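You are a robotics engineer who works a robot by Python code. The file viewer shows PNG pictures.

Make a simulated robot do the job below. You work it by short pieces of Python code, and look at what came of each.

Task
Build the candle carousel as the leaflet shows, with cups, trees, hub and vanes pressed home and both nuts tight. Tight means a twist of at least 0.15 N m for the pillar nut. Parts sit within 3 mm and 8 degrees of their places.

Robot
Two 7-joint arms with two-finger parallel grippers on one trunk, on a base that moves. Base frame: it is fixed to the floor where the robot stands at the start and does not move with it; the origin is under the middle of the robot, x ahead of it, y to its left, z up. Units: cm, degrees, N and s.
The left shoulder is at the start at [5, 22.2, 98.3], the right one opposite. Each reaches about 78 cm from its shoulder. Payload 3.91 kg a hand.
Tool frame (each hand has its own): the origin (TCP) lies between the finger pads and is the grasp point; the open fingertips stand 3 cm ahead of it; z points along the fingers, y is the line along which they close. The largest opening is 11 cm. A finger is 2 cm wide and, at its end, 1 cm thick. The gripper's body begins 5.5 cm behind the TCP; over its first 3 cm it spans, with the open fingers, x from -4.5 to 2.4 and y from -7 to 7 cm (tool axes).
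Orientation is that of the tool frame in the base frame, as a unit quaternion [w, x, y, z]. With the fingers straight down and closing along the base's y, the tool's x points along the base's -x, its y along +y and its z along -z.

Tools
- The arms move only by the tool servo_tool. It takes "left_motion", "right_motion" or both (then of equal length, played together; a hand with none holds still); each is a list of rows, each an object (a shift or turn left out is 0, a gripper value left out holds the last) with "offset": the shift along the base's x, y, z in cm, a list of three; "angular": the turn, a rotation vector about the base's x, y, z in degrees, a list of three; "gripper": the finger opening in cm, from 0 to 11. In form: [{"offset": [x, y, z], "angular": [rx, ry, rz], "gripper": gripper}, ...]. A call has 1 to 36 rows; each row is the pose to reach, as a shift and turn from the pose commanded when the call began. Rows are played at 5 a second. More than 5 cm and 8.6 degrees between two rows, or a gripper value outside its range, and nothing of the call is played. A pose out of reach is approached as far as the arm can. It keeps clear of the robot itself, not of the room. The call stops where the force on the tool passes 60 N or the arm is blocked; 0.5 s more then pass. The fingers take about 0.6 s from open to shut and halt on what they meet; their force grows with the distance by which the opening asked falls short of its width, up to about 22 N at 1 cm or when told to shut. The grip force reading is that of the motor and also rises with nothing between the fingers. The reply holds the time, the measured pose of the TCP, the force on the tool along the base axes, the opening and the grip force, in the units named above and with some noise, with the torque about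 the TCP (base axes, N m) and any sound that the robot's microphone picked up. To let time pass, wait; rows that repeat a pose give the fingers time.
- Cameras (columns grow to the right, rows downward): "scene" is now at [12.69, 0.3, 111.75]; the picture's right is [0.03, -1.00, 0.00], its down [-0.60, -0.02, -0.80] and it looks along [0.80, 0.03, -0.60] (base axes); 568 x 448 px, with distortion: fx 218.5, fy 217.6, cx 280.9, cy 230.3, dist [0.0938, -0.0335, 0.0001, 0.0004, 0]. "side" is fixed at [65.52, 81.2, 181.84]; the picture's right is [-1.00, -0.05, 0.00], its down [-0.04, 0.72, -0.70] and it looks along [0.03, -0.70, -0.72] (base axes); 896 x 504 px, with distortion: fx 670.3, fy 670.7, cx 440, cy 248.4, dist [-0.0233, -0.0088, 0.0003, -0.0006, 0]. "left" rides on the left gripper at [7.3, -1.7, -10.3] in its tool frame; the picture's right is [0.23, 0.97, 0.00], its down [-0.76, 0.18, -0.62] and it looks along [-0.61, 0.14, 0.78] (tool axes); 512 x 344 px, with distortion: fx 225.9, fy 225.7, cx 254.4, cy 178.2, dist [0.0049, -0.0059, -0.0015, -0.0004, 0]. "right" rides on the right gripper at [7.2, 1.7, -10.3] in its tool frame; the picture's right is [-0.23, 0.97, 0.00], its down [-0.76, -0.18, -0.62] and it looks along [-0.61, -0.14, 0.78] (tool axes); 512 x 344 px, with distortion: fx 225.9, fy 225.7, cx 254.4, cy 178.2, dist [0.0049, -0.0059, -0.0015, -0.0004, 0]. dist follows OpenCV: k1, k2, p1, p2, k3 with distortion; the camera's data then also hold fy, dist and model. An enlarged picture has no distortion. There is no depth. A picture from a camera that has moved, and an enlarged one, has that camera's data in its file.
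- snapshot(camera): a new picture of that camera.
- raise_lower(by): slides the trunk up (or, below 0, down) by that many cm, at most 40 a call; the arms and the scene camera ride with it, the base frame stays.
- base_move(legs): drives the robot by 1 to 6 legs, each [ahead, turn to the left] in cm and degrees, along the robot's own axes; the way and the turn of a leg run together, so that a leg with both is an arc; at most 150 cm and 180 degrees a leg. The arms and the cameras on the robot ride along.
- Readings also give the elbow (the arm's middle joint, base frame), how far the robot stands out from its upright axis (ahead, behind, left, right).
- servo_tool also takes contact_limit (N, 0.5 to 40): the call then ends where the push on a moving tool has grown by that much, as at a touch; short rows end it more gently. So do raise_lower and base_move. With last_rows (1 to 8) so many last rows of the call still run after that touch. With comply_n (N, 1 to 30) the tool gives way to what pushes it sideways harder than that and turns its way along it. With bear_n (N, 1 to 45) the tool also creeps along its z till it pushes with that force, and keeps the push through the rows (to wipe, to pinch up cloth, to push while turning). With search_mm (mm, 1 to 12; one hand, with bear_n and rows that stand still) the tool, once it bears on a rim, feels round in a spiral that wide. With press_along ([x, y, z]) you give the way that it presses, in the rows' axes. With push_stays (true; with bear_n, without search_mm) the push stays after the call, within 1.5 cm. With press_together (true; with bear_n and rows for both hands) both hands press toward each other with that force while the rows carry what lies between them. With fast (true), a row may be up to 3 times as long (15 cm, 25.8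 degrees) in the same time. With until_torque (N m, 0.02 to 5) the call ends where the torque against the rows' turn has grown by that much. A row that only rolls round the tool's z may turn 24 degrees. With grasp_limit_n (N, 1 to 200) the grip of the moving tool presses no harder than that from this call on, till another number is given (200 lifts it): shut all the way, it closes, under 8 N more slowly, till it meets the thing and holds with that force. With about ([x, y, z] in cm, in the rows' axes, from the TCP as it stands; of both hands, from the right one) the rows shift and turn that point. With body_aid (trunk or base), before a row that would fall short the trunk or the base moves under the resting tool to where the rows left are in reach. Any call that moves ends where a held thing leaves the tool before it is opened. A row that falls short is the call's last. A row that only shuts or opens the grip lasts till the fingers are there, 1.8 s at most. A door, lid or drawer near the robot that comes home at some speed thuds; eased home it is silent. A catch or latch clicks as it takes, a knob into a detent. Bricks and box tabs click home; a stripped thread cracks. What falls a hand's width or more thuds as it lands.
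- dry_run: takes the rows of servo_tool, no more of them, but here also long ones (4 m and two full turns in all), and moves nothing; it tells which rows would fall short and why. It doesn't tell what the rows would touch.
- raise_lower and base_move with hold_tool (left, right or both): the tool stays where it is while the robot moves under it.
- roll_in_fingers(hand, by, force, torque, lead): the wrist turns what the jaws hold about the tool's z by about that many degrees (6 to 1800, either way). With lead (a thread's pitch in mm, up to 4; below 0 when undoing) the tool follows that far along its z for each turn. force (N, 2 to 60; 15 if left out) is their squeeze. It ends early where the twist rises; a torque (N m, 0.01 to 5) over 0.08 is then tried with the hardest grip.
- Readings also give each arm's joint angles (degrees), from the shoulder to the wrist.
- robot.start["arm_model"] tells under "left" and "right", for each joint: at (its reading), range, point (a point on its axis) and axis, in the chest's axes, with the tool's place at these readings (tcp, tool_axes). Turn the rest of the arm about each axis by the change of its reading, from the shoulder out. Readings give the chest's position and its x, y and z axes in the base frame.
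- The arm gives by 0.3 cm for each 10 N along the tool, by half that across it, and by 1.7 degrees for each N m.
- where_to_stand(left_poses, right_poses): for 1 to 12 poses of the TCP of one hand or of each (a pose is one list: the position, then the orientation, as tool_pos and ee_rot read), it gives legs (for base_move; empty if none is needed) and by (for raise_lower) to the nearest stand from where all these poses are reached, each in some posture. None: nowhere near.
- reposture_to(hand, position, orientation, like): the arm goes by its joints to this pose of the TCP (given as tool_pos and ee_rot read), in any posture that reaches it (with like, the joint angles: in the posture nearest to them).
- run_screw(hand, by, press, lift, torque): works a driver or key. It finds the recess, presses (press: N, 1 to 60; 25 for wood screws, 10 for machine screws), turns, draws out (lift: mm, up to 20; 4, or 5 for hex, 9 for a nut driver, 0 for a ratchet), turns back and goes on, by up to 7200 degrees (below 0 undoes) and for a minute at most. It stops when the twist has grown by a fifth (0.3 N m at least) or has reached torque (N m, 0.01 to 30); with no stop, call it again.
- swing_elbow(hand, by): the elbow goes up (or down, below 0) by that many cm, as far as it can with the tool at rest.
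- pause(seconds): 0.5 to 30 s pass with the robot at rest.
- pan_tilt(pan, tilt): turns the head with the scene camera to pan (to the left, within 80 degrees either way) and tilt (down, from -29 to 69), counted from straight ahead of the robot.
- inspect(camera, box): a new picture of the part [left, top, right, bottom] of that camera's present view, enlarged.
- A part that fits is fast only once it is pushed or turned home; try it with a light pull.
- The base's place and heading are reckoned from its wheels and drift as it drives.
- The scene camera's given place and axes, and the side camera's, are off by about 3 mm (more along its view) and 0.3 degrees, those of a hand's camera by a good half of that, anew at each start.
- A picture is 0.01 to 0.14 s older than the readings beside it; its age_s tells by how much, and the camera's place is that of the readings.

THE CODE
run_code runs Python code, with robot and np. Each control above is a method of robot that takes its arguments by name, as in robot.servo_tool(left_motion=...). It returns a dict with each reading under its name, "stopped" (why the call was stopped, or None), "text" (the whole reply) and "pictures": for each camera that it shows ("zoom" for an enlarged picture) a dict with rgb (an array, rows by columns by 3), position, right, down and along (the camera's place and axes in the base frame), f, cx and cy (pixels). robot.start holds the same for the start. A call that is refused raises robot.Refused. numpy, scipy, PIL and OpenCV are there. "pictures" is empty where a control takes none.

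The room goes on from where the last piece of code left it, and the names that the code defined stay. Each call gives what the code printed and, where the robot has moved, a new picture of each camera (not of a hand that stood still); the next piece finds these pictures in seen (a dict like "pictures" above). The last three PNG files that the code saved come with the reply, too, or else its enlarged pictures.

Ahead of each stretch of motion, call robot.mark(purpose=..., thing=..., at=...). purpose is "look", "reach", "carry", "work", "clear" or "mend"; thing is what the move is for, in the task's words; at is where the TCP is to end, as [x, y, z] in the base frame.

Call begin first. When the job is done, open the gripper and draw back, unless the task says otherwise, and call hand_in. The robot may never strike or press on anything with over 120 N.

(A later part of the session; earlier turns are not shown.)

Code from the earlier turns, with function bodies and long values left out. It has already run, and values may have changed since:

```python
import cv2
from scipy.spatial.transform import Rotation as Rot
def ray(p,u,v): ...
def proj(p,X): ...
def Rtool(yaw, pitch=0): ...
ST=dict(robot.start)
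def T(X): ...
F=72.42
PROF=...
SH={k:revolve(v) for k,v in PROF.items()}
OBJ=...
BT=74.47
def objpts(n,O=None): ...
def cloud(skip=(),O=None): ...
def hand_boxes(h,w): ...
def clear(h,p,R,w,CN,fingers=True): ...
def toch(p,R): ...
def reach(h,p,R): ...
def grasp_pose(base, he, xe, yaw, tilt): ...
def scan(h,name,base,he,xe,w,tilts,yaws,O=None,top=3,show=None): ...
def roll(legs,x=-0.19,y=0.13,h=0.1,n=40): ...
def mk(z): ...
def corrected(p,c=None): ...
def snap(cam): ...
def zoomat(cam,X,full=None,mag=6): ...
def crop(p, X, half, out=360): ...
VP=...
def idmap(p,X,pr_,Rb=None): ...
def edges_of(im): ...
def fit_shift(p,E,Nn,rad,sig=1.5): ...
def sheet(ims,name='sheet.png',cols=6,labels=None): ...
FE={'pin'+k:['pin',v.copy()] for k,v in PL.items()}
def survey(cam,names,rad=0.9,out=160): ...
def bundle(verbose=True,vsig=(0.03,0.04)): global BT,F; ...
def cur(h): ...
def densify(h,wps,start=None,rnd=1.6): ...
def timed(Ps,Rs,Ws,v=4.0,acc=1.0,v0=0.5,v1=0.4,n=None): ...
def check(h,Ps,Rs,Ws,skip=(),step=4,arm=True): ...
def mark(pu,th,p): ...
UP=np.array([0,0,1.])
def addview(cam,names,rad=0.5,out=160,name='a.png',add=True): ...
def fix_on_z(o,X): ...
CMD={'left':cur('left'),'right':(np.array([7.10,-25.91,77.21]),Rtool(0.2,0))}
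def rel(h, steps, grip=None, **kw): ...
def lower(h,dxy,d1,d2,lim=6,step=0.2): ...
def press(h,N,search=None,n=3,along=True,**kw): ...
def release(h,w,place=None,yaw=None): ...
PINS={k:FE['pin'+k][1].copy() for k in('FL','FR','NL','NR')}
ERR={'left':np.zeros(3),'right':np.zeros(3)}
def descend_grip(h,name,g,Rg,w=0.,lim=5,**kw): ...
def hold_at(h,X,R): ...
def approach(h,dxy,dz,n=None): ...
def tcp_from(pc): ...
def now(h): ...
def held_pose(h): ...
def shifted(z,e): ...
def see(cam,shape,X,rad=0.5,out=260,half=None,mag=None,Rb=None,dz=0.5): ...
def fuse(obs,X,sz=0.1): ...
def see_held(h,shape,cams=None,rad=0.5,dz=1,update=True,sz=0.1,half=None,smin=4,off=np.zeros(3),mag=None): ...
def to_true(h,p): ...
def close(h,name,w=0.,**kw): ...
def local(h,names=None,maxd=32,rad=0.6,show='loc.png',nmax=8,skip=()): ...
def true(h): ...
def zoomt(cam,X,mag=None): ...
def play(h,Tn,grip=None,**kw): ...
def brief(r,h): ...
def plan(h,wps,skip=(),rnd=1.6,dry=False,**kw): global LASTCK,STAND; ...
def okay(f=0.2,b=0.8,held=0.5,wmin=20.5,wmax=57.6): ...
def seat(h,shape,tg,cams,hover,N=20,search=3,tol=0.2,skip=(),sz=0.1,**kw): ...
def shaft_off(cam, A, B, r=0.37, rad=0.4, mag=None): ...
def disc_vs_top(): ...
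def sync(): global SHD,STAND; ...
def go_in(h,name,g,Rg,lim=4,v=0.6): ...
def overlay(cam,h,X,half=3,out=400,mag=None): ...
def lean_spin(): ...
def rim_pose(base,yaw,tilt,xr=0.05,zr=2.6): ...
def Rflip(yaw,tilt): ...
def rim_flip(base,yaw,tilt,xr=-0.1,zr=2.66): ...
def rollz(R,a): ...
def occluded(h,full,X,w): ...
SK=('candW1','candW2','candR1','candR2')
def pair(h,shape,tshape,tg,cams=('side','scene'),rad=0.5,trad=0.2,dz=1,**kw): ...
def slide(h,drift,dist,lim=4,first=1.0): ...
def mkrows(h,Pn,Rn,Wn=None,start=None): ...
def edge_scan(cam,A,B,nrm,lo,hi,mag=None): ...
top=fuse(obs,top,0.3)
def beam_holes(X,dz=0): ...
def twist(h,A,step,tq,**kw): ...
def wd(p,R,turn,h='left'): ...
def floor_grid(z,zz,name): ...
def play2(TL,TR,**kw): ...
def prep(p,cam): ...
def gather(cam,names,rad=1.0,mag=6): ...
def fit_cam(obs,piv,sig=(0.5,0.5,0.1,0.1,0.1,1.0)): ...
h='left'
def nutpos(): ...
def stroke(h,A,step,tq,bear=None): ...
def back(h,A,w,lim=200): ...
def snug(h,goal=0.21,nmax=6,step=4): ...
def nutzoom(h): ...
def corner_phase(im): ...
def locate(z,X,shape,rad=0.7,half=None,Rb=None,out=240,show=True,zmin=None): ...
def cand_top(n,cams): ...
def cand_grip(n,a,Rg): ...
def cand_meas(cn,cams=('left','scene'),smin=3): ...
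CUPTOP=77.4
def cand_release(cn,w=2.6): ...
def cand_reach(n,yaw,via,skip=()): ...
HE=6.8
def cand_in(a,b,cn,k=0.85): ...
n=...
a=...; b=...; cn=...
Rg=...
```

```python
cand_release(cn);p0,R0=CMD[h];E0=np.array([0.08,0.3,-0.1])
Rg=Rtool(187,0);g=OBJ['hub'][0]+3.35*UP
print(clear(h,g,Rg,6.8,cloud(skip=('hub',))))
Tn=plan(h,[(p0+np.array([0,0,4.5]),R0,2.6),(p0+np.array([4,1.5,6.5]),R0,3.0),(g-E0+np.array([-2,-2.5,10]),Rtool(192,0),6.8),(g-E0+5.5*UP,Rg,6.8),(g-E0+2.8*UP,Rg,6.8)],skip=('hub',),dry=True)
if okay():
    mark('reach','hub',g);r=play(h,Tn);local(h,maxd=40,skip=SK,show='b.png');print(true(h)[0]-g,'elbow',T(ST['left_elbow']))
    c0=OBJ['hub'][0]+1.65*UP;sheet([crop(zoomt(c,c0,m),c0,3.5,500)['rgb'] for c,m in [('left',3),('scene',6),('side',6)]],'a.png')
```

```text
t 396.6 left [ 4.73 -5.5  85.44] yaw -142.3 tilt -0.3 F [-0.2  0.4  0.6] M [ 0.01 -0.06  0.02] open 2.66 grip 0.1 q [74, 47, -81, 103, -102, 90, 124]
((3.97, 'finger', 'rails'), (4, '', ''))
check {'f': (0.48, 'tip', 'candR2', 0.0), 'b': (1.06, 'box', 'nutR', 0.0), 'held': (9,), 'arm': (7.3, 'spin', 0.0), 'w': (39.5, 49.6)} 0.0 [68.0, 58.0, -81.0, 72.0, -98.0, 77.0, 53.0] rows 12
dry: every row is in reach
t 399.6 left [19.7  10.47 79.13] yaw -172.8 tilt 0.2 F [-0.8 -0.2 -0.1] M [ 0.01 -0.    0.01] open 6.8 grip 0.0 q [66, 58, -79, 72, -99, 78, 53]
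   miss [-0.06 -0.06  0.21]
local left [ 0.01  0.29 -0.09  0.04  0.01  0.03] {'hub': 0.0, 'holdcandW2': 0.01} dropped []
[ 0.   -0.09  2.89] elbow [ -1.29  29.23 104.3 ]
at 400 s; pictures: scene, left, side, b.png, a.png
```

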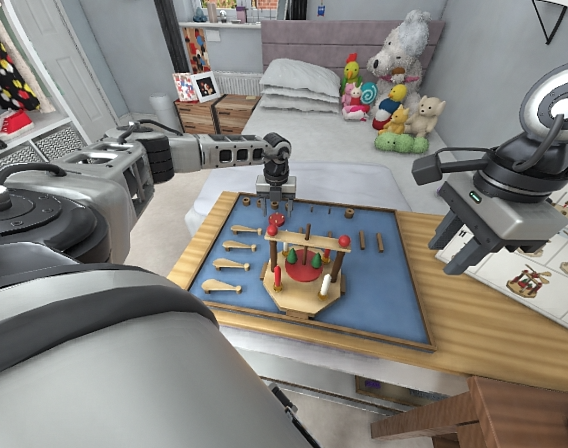

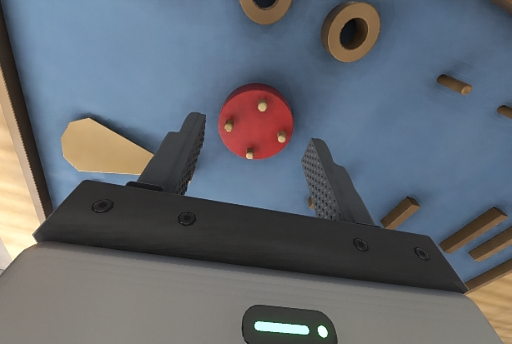

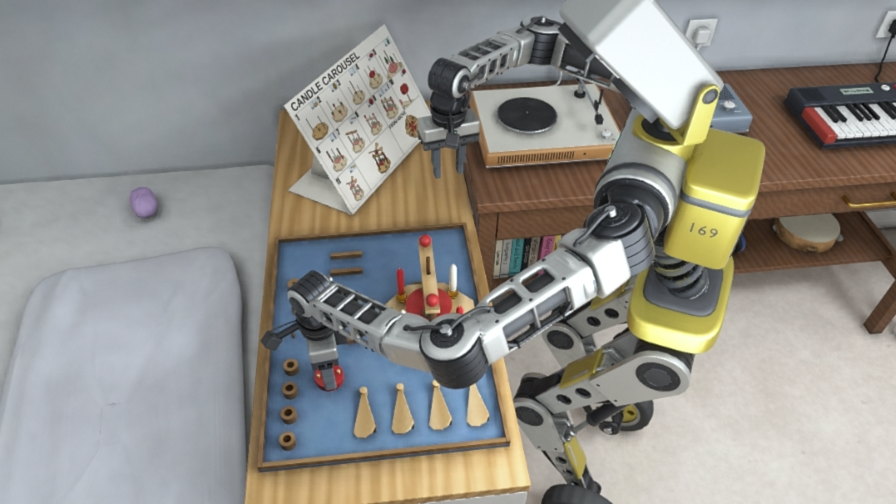

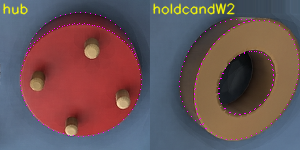

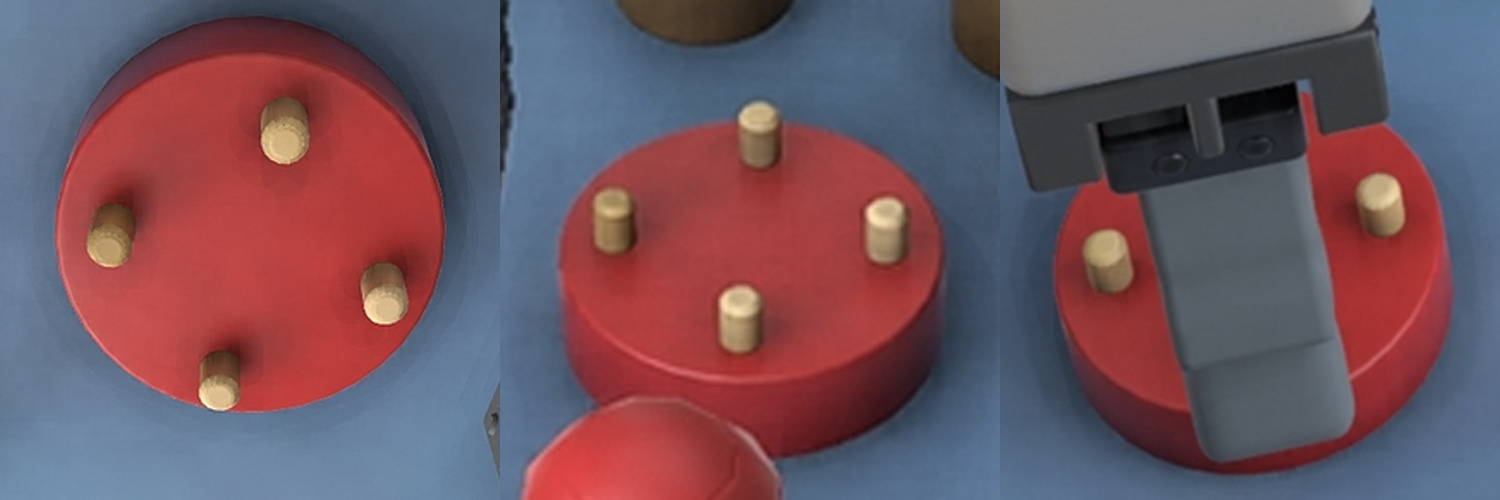

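```python
print(VP['pin'],VP['hub'],VP['vane'],PROF['hub'])
VP['hpin']=[(0.3,0),(0.3,0.72),(0.2,0.82)]
H=OBJ['hub'][0];pins=[];ims=[]
for k in range(4):
    an=np.radians(7+90*k);X=H+[1.95*np.cos(an),1.95*np.sin(an),1.65]
    ob=[see(c,'hpin',X,0.35,dz=0.4)[1] for c in ['left','scene']];pins.append(fuse(ob,X,0.1));ims+=[o['im'] for o in ob]
pins=np.array(pins);c=pins.mean(0);print(c-H,[round(float(np.degrees(np.arctan2((p-c)[1],(p-c)[0]))%90),1) for p in pins],np.linalg.norm((pins-c)[:,:2],axis=1))
ob=[see(c,'spintop',top,0.35,dz=0)[1] for c in ['scene','side']];print('spindle top',fuse(ob,top,0.3));ims+=[o['im'] for o in ob]
for n in ['nutL','nutR']:
    ob=[see(c,'nut',FE[n][1],0.35,dz=1)[1] for c in ['scene','side']];print(n,fuse(ob,FE[n][1],0.3));ims+=[o['im'] for o in ob]
for n in SK:
    X=OBJ[n][0];ob=[see(c,[(0.68,6.6),(0.68,7.7),(0.25,8.6)],X,0.5,dz=7.6,half=1.8)[1] for c in ['scene','side']];print(n,X,fuse([o for o in ob if o['sc']>3.5],X,0.5)-X);ims+=[o['im'] for o in ob]
sheet(ims,'a.png',6)
```

```text
[(0.3, 0), (0.3, 0.6), (0.2, 0.7)] [(2.69, 0), (2.69, 1.65)] [(0.7, 0), (0.7, 1.9)] [(0, 0), (2.7, 0), (2.7, 1.7), (2.2, 1.7), (2.2, 2.45), (1.6, 2.45), (0, 1.7)]
  seen left hpin [21.71 11.06 74.32] sc 7.3
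  seen scene hpin [21.8  11.06 74.32] sc 6.6
  seen left hpin [19.52 12.71 74.32] sc 5.8
  seen scene hpin [19.66 12.71 74.32] sc 5.7
  seen left hpin [17.89 10.57 74.32] sc 8.2
  seen scene hpin [18.03 10.57 74.32] sc 7.5
  seen left hpin [20.04  8.9  74.32] sc 7.7
  seen scene hpin [20.16  8.93 74.32] sc 7.2
[-0.01 -0.02  1.7 ] [7.3, 7.8, 7.3, 7.3] [1.92 1.91 1.91 1.91]
  seen scene spintop [-0.46 -0.07 92.78] sc 8.6
  seen side spintop [-0.44 -0.11 92.78] sc 9.3
spindle top [-0.45 -0.08 92.79]
  seen scene nut [-0.5   7.43 88.63] sc 5.9
  seen side nut [-0.35  7.54 88.63] sc 5.6
nutL [-0.37  7.46 88.51]
  seen scene nut [-0.8  -7.57 88.62] sc 5.8
  seen side nut [-0.64 -7.52 88.62] sc 5.4
nutR [-0.66 -7.61 88.5 ]
  seen scene  [ 5.16  5.41 75.75] sc 2.4
  seen side  [ 4.92  5.11 75.75] sc 3.0
candW1 [ 4.76  5.18 75.75] [0. 0. 0.]
  seen scene  [-5.93 -5.28 75.75] sc 6.2
  seen side  [-5.99 -5.37 75.75] sc 5.4
candW2 [-6.01 -5.29 75.75] [0.03 0.02 0.09]
  seen scene  [-5.71  5.39 75.75] sc 5.7
  seen side  [-5.77  5.27 75.75] sc 6.0
candR1 [-5.86  5.32 75.75] [0.1  0.05 0.1 ]
  seen scene  [ 4.9  -5.26 75.75] sc 2.5
  seen side  [ 4.7  -5.56 75.75] sc 4.7
candR2 [ 4.63 -5.42 75.75] [ 0.07 -0.08  0.07]
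at 400 s; pictures: a.png
```

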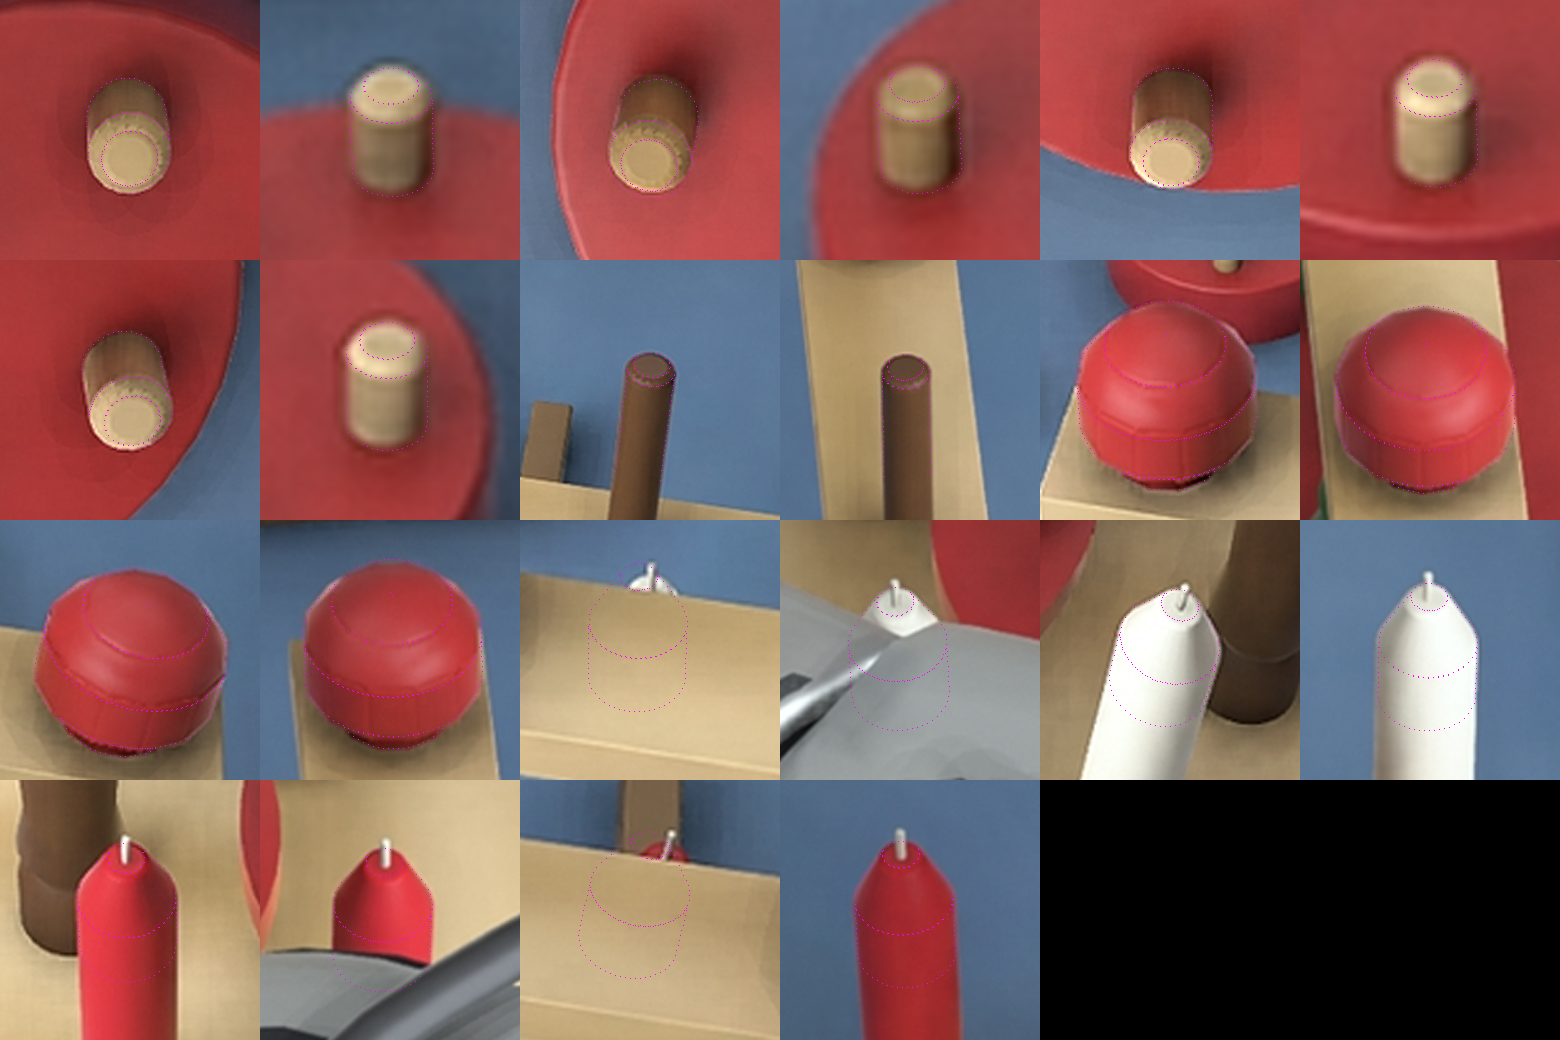

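```python
top=np.array([-0.45,-0.08,92.79]);lean_spin()
FE['nutL']=('nut',np.array([-0.37,7.46,88.51]));FE['nutR']=('nut',np.array([-0.66,-7.61,88.5]))
tp=[];ims=[]
for n in ['treeL','treeR']:
    ob=[see(c,'tree',OBJ[n][0],0.6,dz=2.5)[1] for c in ['scene']];tp.append(fuse(ob,OBJ[n][0],0.05));ims+=[o['im'] for o in ob]
d=tp[0]-tp[1];print('trees',tp,np.degrees(np.arctan2(d[1],d[0]))-90);sheet(ims,'b.png')
OBJ['hub']=[np.r_[c[:2],F] if not isinstance(c,str) else OBJ['hub'][0],7.4];g=OBJ['hub'][0]+3.35*UP
if descend_grip(h,'hub',g,Rg,lim=4):
    local(h,maxd=40,skip=SK,show=None);a,ims=see_held(h,'hub',['left','scene'],dz=1,sz=0.05)
    yaw_h=true(h)[1].as_euler('zyx',degrees=True);print(yaw_h,held_pose(h)[1].as_euler('zyx',degrees=True))
    Rp=Rot.from_euler('z',-8.4,degrees=True)*Rg;E0=np.array([-0.05,0.15,-0.15]);pp=hold_at(h,top+1.0*UP,Rp)-E0;p0,R0=CMD[h]
    Tn=plan(h,[(p0+6*UP,R0),(np.array([11,5,96.5]),Rtool(183,0)),(pp+np.array([1.5,0.6,2.8]),Rp),(pp+1.5*UP,Rp),(pp,Rp)],dry=True)
    if okay():
        mark('carry','hub',hold_at(h,top-1.2*UP,Rp));r=play(h,Tn);print(T(ST['left_elbow']))
        local(h,maxd=40,skip=SK,show=None);a,ims=see_held(h,'hub',['left'],dz=1,update=False);a2,i2=see_held(h,'hub',['scene','side'],dz=1,update=False,sz=0.3);ims+=i2
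        for cam in ['scene','side']: o,im=shaft_off(cam,top-3.6*UP,top-1.8*UP);ims.append(im)
        print(a-top,a2-top);sheet(ims,'a.png')
```

```text
seen scene tree [-0.4   2.87 79.42] sc 7.5
  seen scene tree [-0.52 -2.94 79.23] sc 7.4
trees [array([-0.4 ,  2.86, 79.42]), array([-0.52, -2.94, 79.23])] -1.2320201024650714
check {'f': (3.75, 'finger', 'rails', 1.0), 'b': (4, '', '', 0.0), 'held': (9,), 'arm': (9,), 'w': (49.6, 50.5)} 0.01 [64.0, 56.0, -80.0, 69.0, -99.0, 74.0, 51.0] rows 6
t 401.2 left [19.66 10.45 76.15] yaw -172.8 tilt 0.2 F [-0.2 -0.8  0.1] M [-0.02  0.02  0.  ] open 6.8 grip 0.1 q [64, 56, -80, 70, -99, 74, 52]
   miss [-0.09 -0.15  0.12]
t 402.2 left [19.65 10.45 76.13] yaw -172.8 tilt 0.2 F [ 0.8 -0.   0.1] M [-0.   -0.02  0.01] open 5.32 grip 21.7 q [64, 56, -80, 70, -99, 74, 52]
local left [ 0.05  0.35 -0.12  0.02  0.02  0.05] {'holdcandW2': 0.01} dropped []
   in tool [ 0.02 -0.08  3.4 ]
local left [ 0.05  0.35 -0.12  0.02  0.02  0.05] {'holdcandW2': 0.01} dropped []
  seen left hub [19.81 10.72 72.67] sc 8.8
  seen scene hub [19.91 10.77 72.67] sc 7.3
held [19.85 10.75 72.69] in tool [ 0.03 -0.01  3.37] was [0.02 0.   3.4 ]
[  -7.24   -0.22 -179.93] [ 7.4  0.  -0. ]
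check {'f': (2.55, 'tip', 'spin', 1.0), 'b': (4, '', '', 0.0), 'held': (0.94, 'spin', 1.0), 'arm': (9,), 'w': (32.6, 50.5)} 0.01 [84.0, 57.0, -72.0, 120.0, -86.0, 103.0, 94.0] rows 13
dry: every row is in reach
t 405.1 left [-0.44 -0.28 97.46] yaw 178.9 tilt 0.5 F [0.1 0.1 0.3] M [-0.01  0.    0.02] open 5.32 grip 22.4 q [84, 57, -72, 120, -86, 103, 94]
   miss [-0.01 -0.04  0.15]
[  0.11  27.93 109.48]
local left [ 0.04  0.2  -0.23  0.27  0.31 -0.1 ] {'nutR': 0.04, 'nutL': 0.01, 'cupFR': 0.06, 'vane3': 0.02, 'vane4': 0.02} dropped []
  seen left hub [-0.47 -0.12 93.84] sc 8.0
held [-0.46 -0.12 93.84] in tool [-0.   -0.01  3.37] was [ 0.03 -0.01  3.37]
  seen scene hub [-0.16 -0.11 93.84] sc 8.9
  seen side hub [-0.18 -0.69 93.84] sc 3.1
held [-0.25 -0.12 93.91] in tool [ 0.21 -0.02  3.29] was [ 0.03 -0.01  3.37]
  shaft scene [-0.    0.03 -0.  ] sc 17.2
  shaft side [-0.04  0.    0.  ] sc 7.9
[-0.01 -0.04  1.05] [ 0.2  -0.04  1.12]
at 405 s; pictures: scene, left, side, b.png, a.png
```

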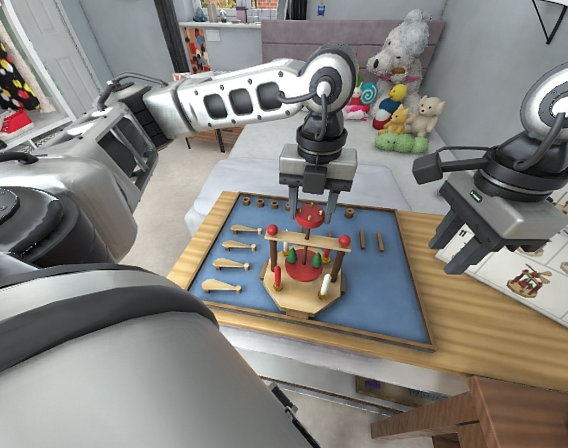

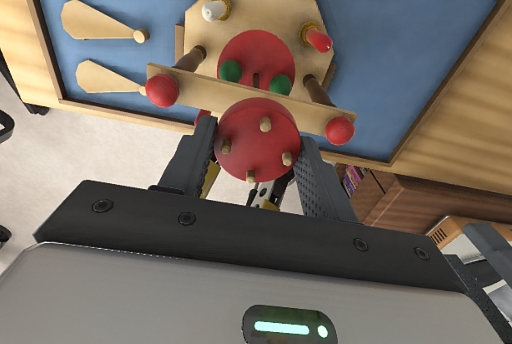

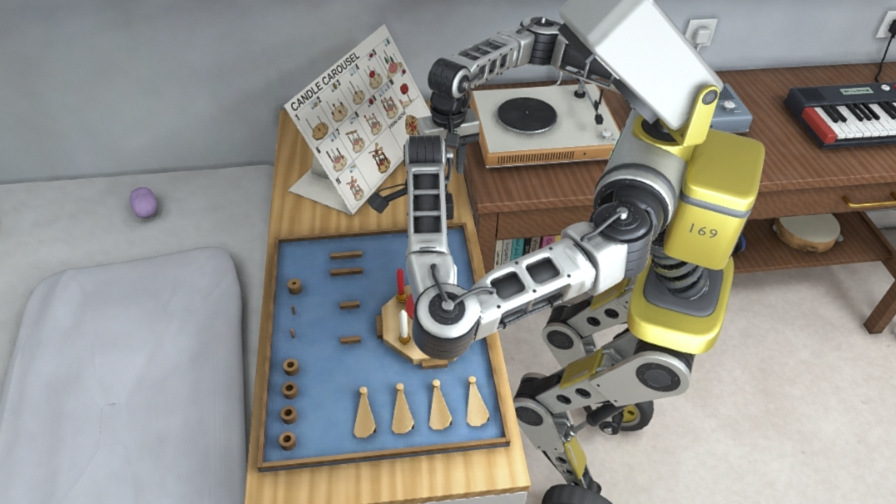

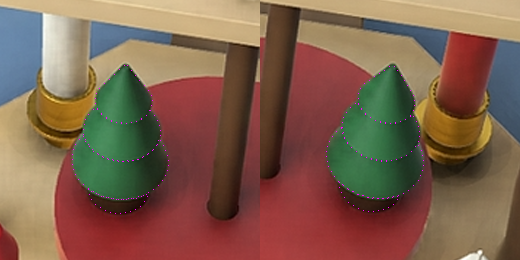

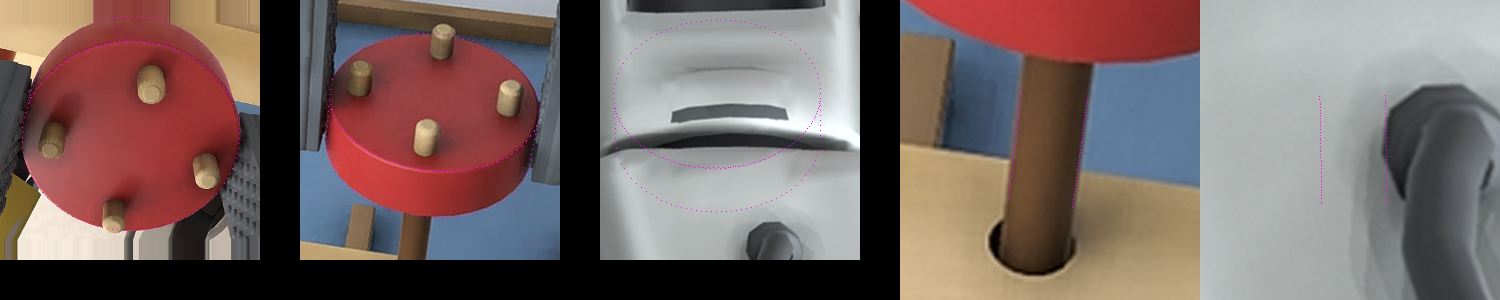

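```python
VP['hub']=[(2.7,0),(2.7,1.7)]
def hubpos():
    local(h,maxd=40,skip=SK,show=None);X,Rb=held_pose(h)
    ob=[see(c,'hub',X,0.5,dz=1,mag=2.5 if c=='left' else 6)[1] for c in ['left','scene']];a=fuse(ob,X,0.4);print('hub',a-top,'pred',X-top,'raw',cur(h)[0]);return a,[o['im'] for o in ob]
a,ims=hubpos();d=a-top
r=approach(h,-d[:2]*0.9,d[2]-0.35)
a,i2=hubpos();sheet(ims+i2,'a.png')
```

```text
local left [ 0.04  0.2  -0.23  0.27  0.31 -0.1 ] {'nutR': 0.04, 'nutL': 0.01, 'cupFR': 0.06, 'vane3': 0.02, 'vane4': 0.02} dropped []
  seen left hub [-0.44 -0.11 93.84] sc 8.8
  seen scene hub [-0.12 -0.11 93.84] sc 8.1
hub [ 0.12 -0.02  1.23] pred [ 0.01 -0.03  1.05] raw [-0.44 -0.28 97.46]
t 405.8 left [-0.39 -0.28 96.47] yaw 178.9 tilt 0.5 F [ 0.8 -0.3 -0.3] M [-0.   -0.01 -0.01] open 5.32 grip 22.1 q [83, 57, -72, 121, -87, 102, 94]
   miss [ 0.15 -0.06  0.04]
local left [ 0.05  0.18 -0.24  0.35  0.29  0.03] {'nutR': 0.04, 'nutL': 0.01, 'cupFR': 0.06, 'vane3': 0.01} dropped ['vane4']
  seen left hub [-0.5  -0.12 92.93] sc 8.3
  seen scene hub [-0.15 -0.08 92.93] sc 7.8
hub [ 0.07 -0.01  0.34] pred [-0.05 -0.01  0.14] raw [-0.39 -0.28 96.47]
at 406 s; pictures: scene, left, side, a.png
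```

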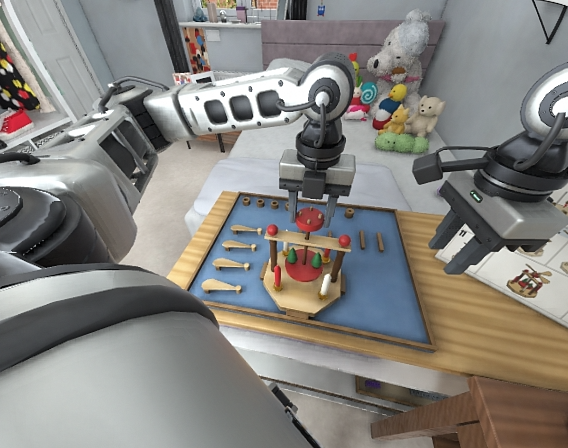

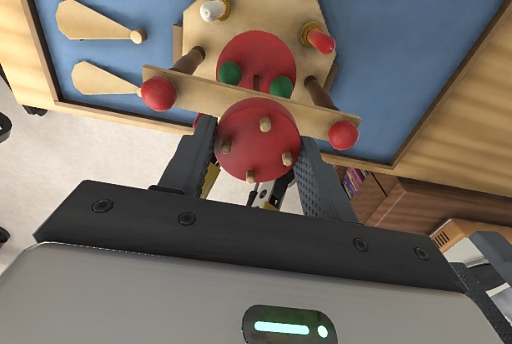

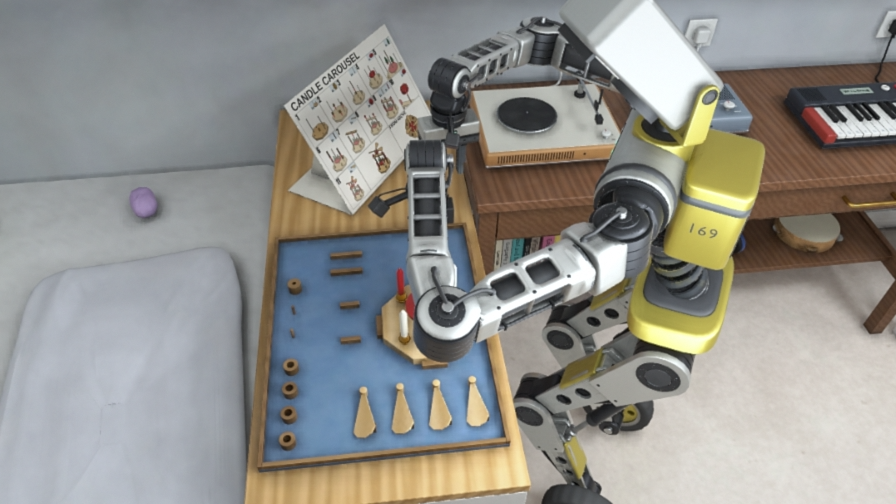

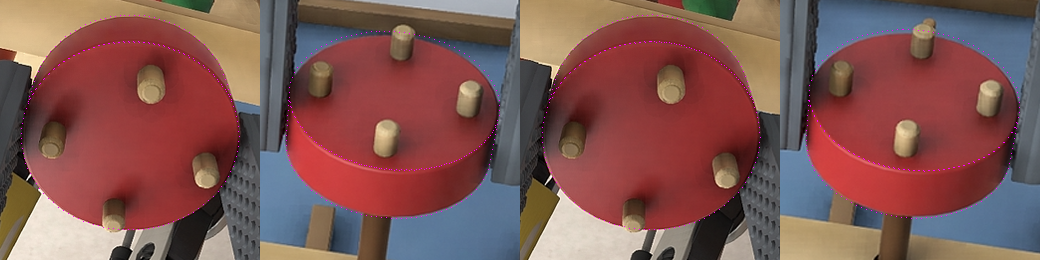

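```python
z0=a[2];zr=cur(h)[0][2]
r=rel(h,[[-0.04,0,-0.15*(i+1)] for i in range(13)],contact_limit=6)
print([l for l in r['text'].split('\n') if 'heard' in l])
a,ims=hubpos();print('sunk',zr-cur(h)[0][2]);sheet(ims+[crop(zoomt('scene',top,6),top-1.5*UP,4.5,400)['rgb']],'a.png')
```

```text
t 409.2 left [-0.63 -0.23 94.94] yaw 179.0 tilt 0.3 F [-0.1  0.3  0.4] M [-0.03  0.   -0.03] open 5.32 grip 22.2 q [81, 58, -73, 122, -89, 100, 94]
   >> heard: snap | stopped in row 13 (left hand): the force on the tool changed by as much as was asked; the commanded pose now lies on the row's line, as far along as the tool got
   miss [-0.06 -0.01  0.46]
['heard: snap']
local left [ 0.14  0.23 -0.15  0.27  0.2  -0.1 ] {'nutR': 0.03, 'nutL': 0.01, 'cupFR': 0.06, 'vane3': 0.01} dropped []
  seen left hub [-0.58 -0.1  91.31] sc 8.2
  seen scene hub [-0.27 -0.1  91.31] sc 7.6
hub [-0.02 -0.01 -1.29] pred [-0.13 -0.02 -1.48] raw [-0.63 -0.23 94.94]
sunk 1.5300000000000011
at 409 s; pictures: scene, left, side, a.png
```

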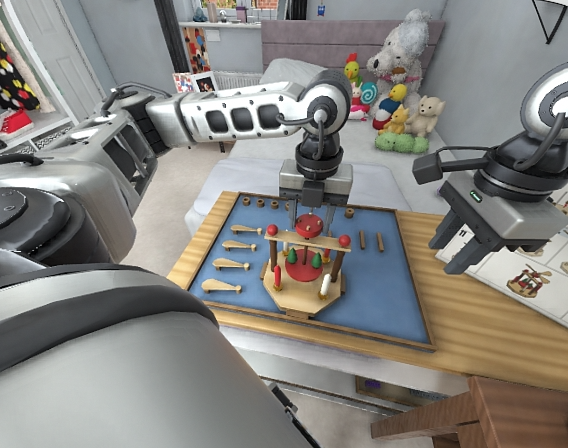

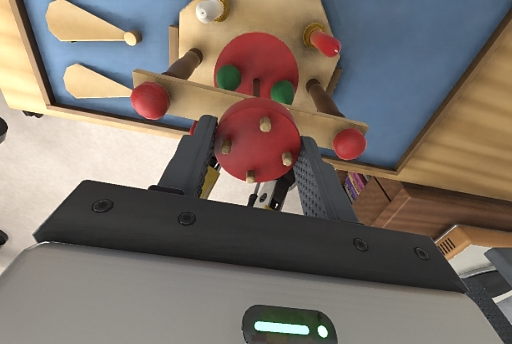

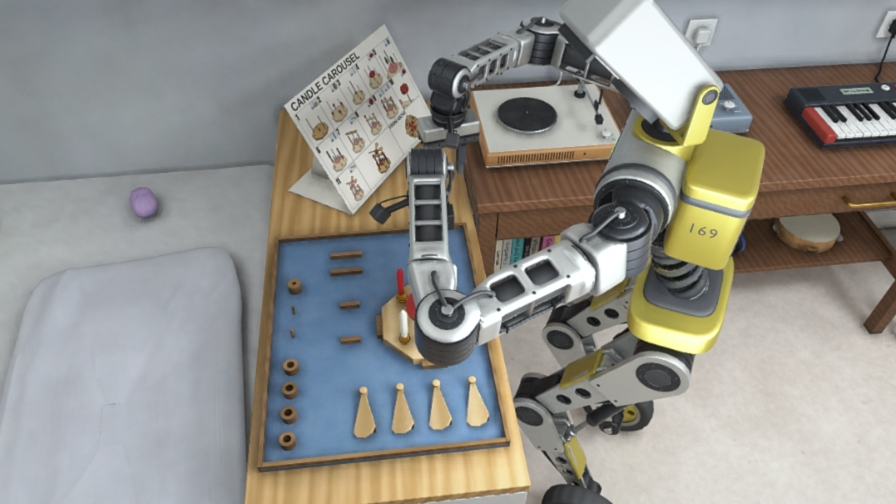

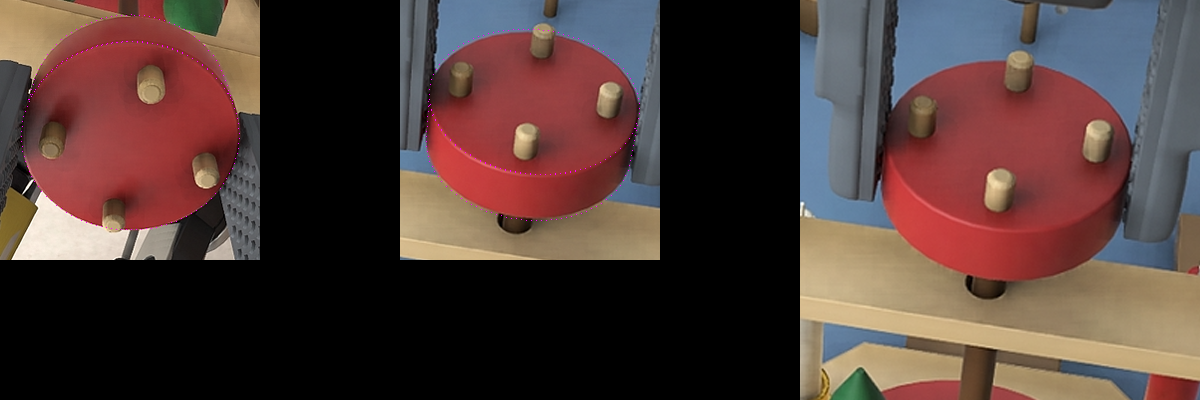

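```python
HUB=np.array([-0.46,-0.09,91.52])
mark('clear','hub',cur(h)[0]+4*UP);release(h,6.6,place=HUB,yaw=-1.0);CMD[h]=cur(h) if np.linalg.norm(cur(h)[0]-CMD[h][0])>0.3 else CMD[h];p0,R0=CMD[h]
print(SH['vane'].min(0),SH['vane'].max(0))
OFF=0.4;VHE=0.5
def vane_pose(n,yaw): return OBJ[n][0]+np.array([0,OFF,VHE+3]),Rtool(yaw,0)
for n,yw in [('vane1',90),('vane2',90),('vane3',270),('vane3',90),('vane4',90)]:
    g,Rg=vane_pose(n,yw);print(n,yw,clear(h,g,Rg,2.6,cloud(skip=(n,))),clear(h,g,Rg,2.6,(objpts(n),np.array([n]*len(objpts(n)))))[0])
n='vane1';g,Rg=vane_pose(n,90);E0=np.array([0.15,0.2,-0.1])
Tn=plan(h,[(p0+np.array([0,0,3.5]),R0,6.6),(p0+np.array([5,5,4]),Rtool(155,0),5.5),(np.array([12.5,14.5,90.]),Rtool(110,0),3.5),(g-E0+6.5*UP,Rg,2.6),(g-E0+2.6*UP,Rg,2.6)],skip=(n,),dry=True)
if okay():
    mark('reach','vane',g);r=play(h,Tn);local(h,maxd=40,skip=SK,show='b.png');print(true(h)[0]-g,'elbow',T(ST['left_elbow']))
    c0=OBJ[n][0]+np.array([0,2,1.]);sheet([crop(zoomt(c,c0,m),c0,hh_,500)['rgb'] for c,m,hh_ in [('left',2,4),('scene',6,5),('side',6,7)]],'a.png')
```

```text
t 409.8 left [-0.64 -0.23 94.93] yaw 179.0 tilt 0.3 F [-0.6 -0.3  0. ] M [ 0.01 -0.01  0.01] open 6.63 grip 0.1 q [81, 58, -73, 122, -89, 100, 94]
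[-2.05 -0.7   0.  ] [2.05 9.45 1.94]
vane1 90 ((3.43, 'finger', 'vane2'), (4, '', '')) (0.6, 'tip', 'vane1')
vane2 90 ((3.42, 'finger', 'vane3'), (2.99, 'cam', 'candW1')) (0.6, 'tip', 'vane2')
vane3 270 ((3.42, 'finger', 'vane2'), (2.12, 'box', 'beam')) (0.6, 'tip', 'vane3')
vane3 90 ((3.42, 'finger', 'vane2'), (-0.64, 'cam', 'beam')) (0.6, 'tip', 'vane3')
vane4 90 ((1.85, 'tip', 'rim'), (1.6, 'cam', 'beam')) (0.6, 'tip', 'vane4')
check {'f': (0.46, 'tip', 'hub', 0.0), 'b': (4, '', '', 0.0), 'held': (9,), 'arm': (9,), 'w': (32.2, 43.1)} 0.0 [63.0, 73.0, -81.0, 93.0, -99.0, 73.0, -38.0] rows 16
dry: every row is in reach
t 413.5 left [13.36 15.18 78.71] yaw 89.7 tilt -0.2 F [ 0.1 -0.8  0.6] M [ 0.    0.03 -0.01] open 2.61 grip 0.1 q [62, 73, -81, 94, -99, 73, -38]
   miss [ 0.01  0.   -0.16]
local left [ 0.15  0.1  -0.3   0.04 -0.28  0.08] {'vane1': 0.01, 'vane2': 0.02, 'vane3': 0.0, 'holdcandW1': 0.0, 'holdcandR2': 0.02, 'vane4': 0.02} dropped []
[-0.12  0.02  2.4 ] elbow [ -5.12  35.72 106.46]
at 414 s; pictures: scene, left, side, b.png, a.png
```

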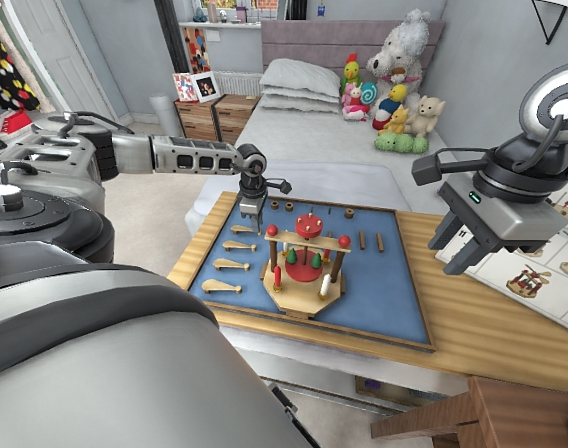

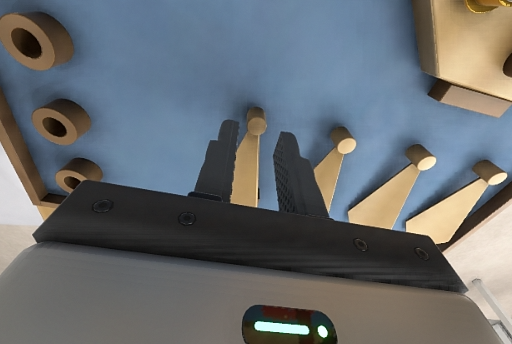

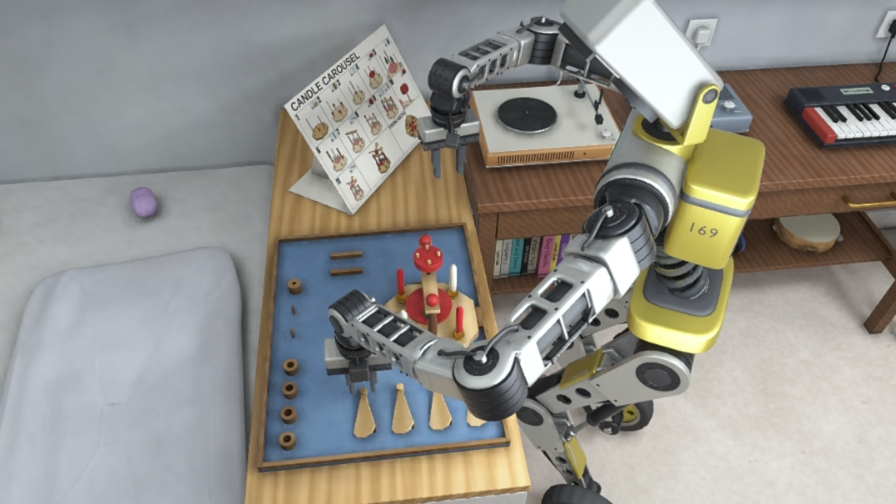

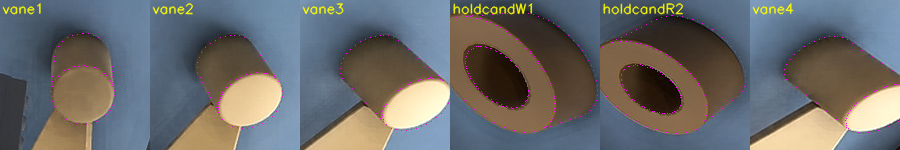

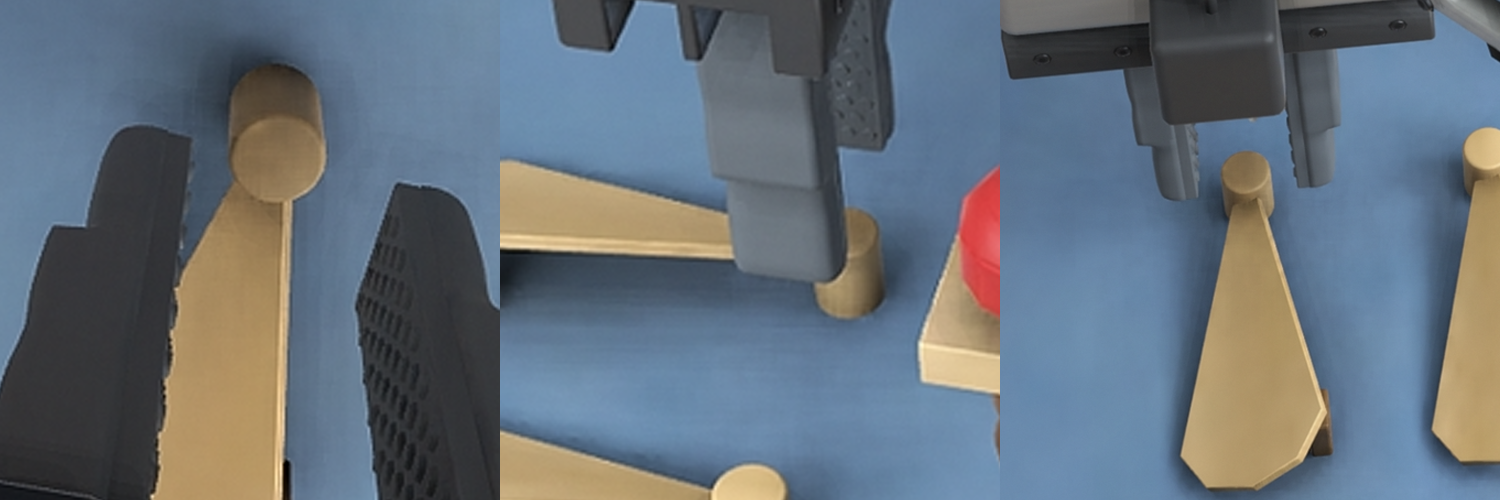

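```python
c0=OBJ['vane2'][0]+np.array([0,4.5,1.5])
Vs=[crop(zoomt(c,c0,m),c0,6,800) for c,m in [('scene',6),('side',6)]]
sheet([v['rgb'] for v in Vs],'a.png')
def hubpins(cams,H,yaw,ks=range(4),rad=0.35,sz=0.1):
    out={};ims=[]
    for k in ks:
        an=np.radians(yaw+90*k);X=H+[1.91*np.cos(an),1.91*np.sin(an),1.7]
        ob=[see(c,'hpin',X,rad,dz=0.4)[1] for c in cams];out[k]=fuse([o for o in ob if o['sc']>3.5],X,sz);ims+=[o['im'] for o in ob]
    return out,ims
pn,ims=hubpins(['scene','side'],HUB,-1,sz=0.3);pins=np.array([pn[k] for k in range(4)]);c_=pins.mean(0)
print(pins,c_,[round(float((np.degrees(np.arctan2((p-c_)[1],(p-c_)[0]))+45)%90-45),1) for p in pins]);sheet(ims,'b.png',4)
```

```text
seen scene hpin [ 1.38 -0.1  93.22] sc 8.0
  seen side hpin [ 1.47 -0.09 93.22] sc 7.5
  seen scene hpin [-0.49  1.84 93.22] sc 7.2
  seen side hpin [-0.42  1.84 93.22] sc 6.8
  seen scene hpin [-2.43 -0.03 93.22] sc 7.8
  seen side hpin [-2.35 -0.04 93.22] sc 7.7
  seen scene hpin [-0.55 -1.97 93.22] sc 7.7
  seen side hpin [-0.48 -1.97 93.22] sc 8.1
[[ 1.45 -0.11 93.18]
 [-0.43  1.83 93.19]
 [-2.37 -0.05 93.19]
 [-0.49 -1.99 93.18]] [-0.46 -0.08 93.18] [-1.0, -0.8, -1.0, -0.9]
at 414 s; pictures: a.png, b.png
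```

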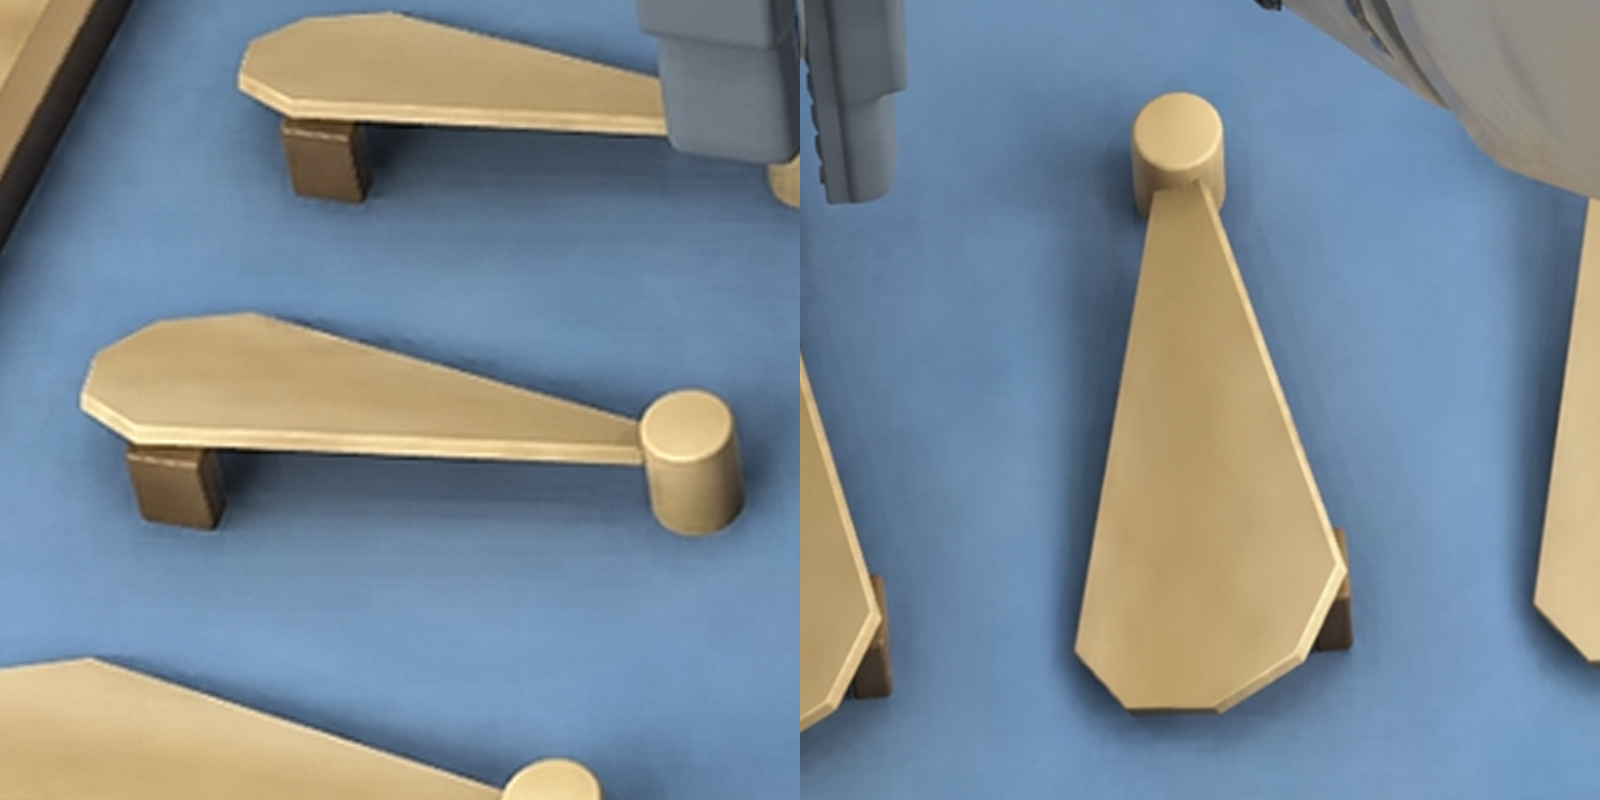

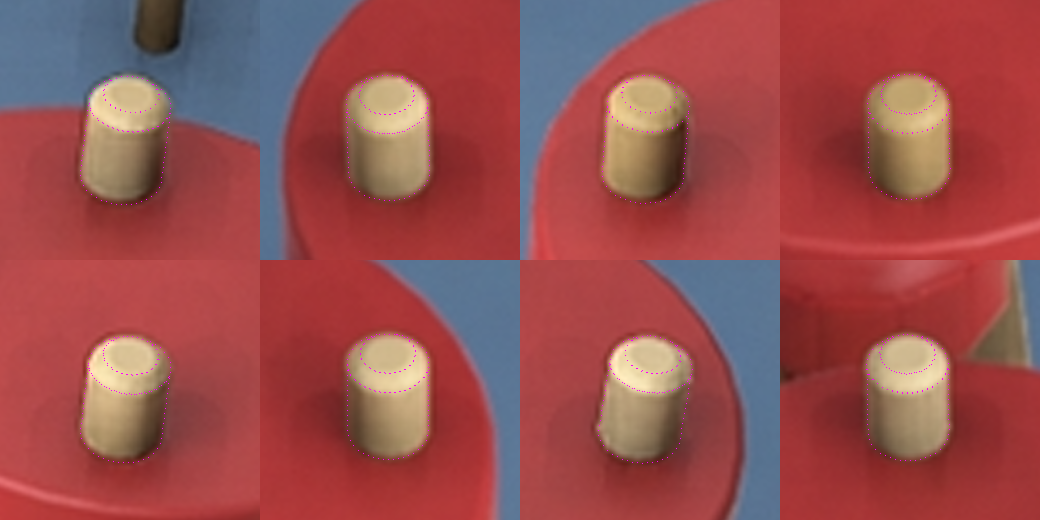

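```python
def tri2(obs):
    A=np.zeros((3,3));b=np.zeros(3);rs=[ray(p,*uv) for p,uv in obs]
    for a,d in rs: M=np.eye(3)-np.outer(d,d);A+=M;b+=M@a
    X=np.linalg.solve(A,b);return X,max(np.linalg.norm(np.cross(X-a,d)) for a,d in rs)
B0=OBJ['vane2'][0];C=[]
for a_,b_ in [((250,313),(275,650)),((158,322),(325,707)),((97,353),(415,709)),((82,393),(497,655)),((137,425),(535,565))]:
    X,e=tri2([(Vs[0],a_),(Vs[1],b_)]);C.append(X-B0);print((X-B0).round(2),round(e,2))
C=np.array(C);nn=np.linalg.svd(C-C.mean(0))[2][2];nn*=np.sign(nn[2]);print(nn)
for uv in [(353,190),(398,182),(410,188),(345,240),(422,240),(430,240)]:
    a,d=ray(Vs[1],*uv);t=((C.mean(0)+B0-a)@nn)/(d@nn);print(uv,(a+t*d-B0).round(2))
```

```text
[2.15 7.81 0.4 ] 0.0
[1.48 9.   0.71] 0.01
[0.21 9.44 1.25] 0.05
[-1.05  9.07  1.86] 0.03
[-1.74  7.87  2.19] 0.02
[0.42 0.02 0.91]
(353, 190) [0.42 0.69 1.32]
(398, 182) [-0.27  0.83  1.64]
(410, 188) [-0.45  1.    1.72]
(345, 240) [0.61 1.49 1.22]
(422, 240) [-0.55  1.95  1.75]
(430, 240) [-0.67  2.    1.8 ]
at 414 s; pictures: none, as the robot has not moved
```

```python
cs,sn=np.cos(np.radians(25)),np.sin(np.radians(25))
OUT=np.array([[0.42,0.75],[2.14,7.85],[1.40,9.04],[0,9.44],[-1.40,9.04],[-2.14,7.85],[-0.42,0.75]])
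def blade_pts(B,yaw,pitch=0.,face=0.12):
    q=np.vstack([np.linspace(OUT[i],OUT[i+1],max(4,int(np.linalg.norm(OUT[i+1]-OUT[i])/0.12)),endpoint=False)[1:] for i in range(6)]);tg=np.vstack([np.tile(OUT[i+1]-OUT[i],(max(4,int(np.linalg.norm(OUT[i+1]-OUT[i])/0.12))-1,1)) for i in range(6)])
    k=q[:,1]>2.2;q,tg=q[k],tg[k];f=lambda q,o:np.c_[q[:,0]*cs+o*face*sn,q[:,1],-q[:,0]*sn+o*(1.25+face*cs)]
    Rr=Rot.from_euler('z',yaw,degrees=True)*Rot.from_euler('x',pitch,degrees=True);return Rr.apply(f(q,1))+B,Rr.apply(f(tg,0))
def blade_fit(cams,B,yaw0,rng=5,pitches=(0,),out=420):
    M=B+Rot.from_euler('z',yaw0,degrees=True).apply([0,5,1.2]);cs_=[crop(zoomt(c,M,2 if c in ERR else 6),M,5.6,out) for c in cams];gs=[cv2.GaussianBlur(c['rgb'].astype(np.float32),(0,0),1.0) for c in cs_];best=(-1,)
    for pt in pitches:
        for yw in np.arange(yaw0-rng,yaw0+rng+.01,0.2):
            s=0
            for c,g_ in zip(cs_,gs):
                X,tg=blade_pts(B,yw,pt);uv=proj(c,X);d=proj(c,X+0.05*tg/np.linalg.norm(tg,axis=1)[:,None])-uv;nr=np.c_[-d[:,1],d[:,0]];nr/=np.linalg.norm(nr,axis=1)[:,None]
                sm=lambda u:cv2.remap(g_,u[None,:,0].astype(np.float32),u[None,:,1].astype(np.float32),cv2.INTER_LINEAR)[0]
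                s+=np.sqrt(np.linalg.norm(sm(uv+1.5*nr)-sm(uv-1.5*nr),axis=1)).mean()
            if s>best[0]: best=(s,yw,pt)
    ims=[]
    for c in cs_:
        im=c['rgb'].copy()
        for x,y in np.round(proj(c,blade_pts(B,*best[1:])[0])).astype(int):
            if 0<=x<out and 0<=y<out: cv2.circle(im,(int(x),int(y)),1,(255,0,255),-1)
        ims.append(im)
    print('  blade yaw %.1f pitch %.1f sc %.1f'%(best[1],best[2],best[0]));return best[1],best[2],ims
ims=[]
for vn in ['vane1','vane2','vane3','vane4']:
    yw,pt,im=blade_fit(['side','scene'],OBJ[vn][0],0,pitches=(-2,-1,0,1));OBJ[vn][1]=yw;ims+=im
sheet(ims,'a.png',4)
```

```text
blade yaw -1.0 pitch 0.0 sc 16.5
  blade yaw -1.2 pitch 0.0 sc 17.4
  blade yaw -1.0 pitch 0.0 sc 18.5
  blade yaw -1.0 pitch 0.0 sc 13.9
at 414 s; pictures: a.png
```

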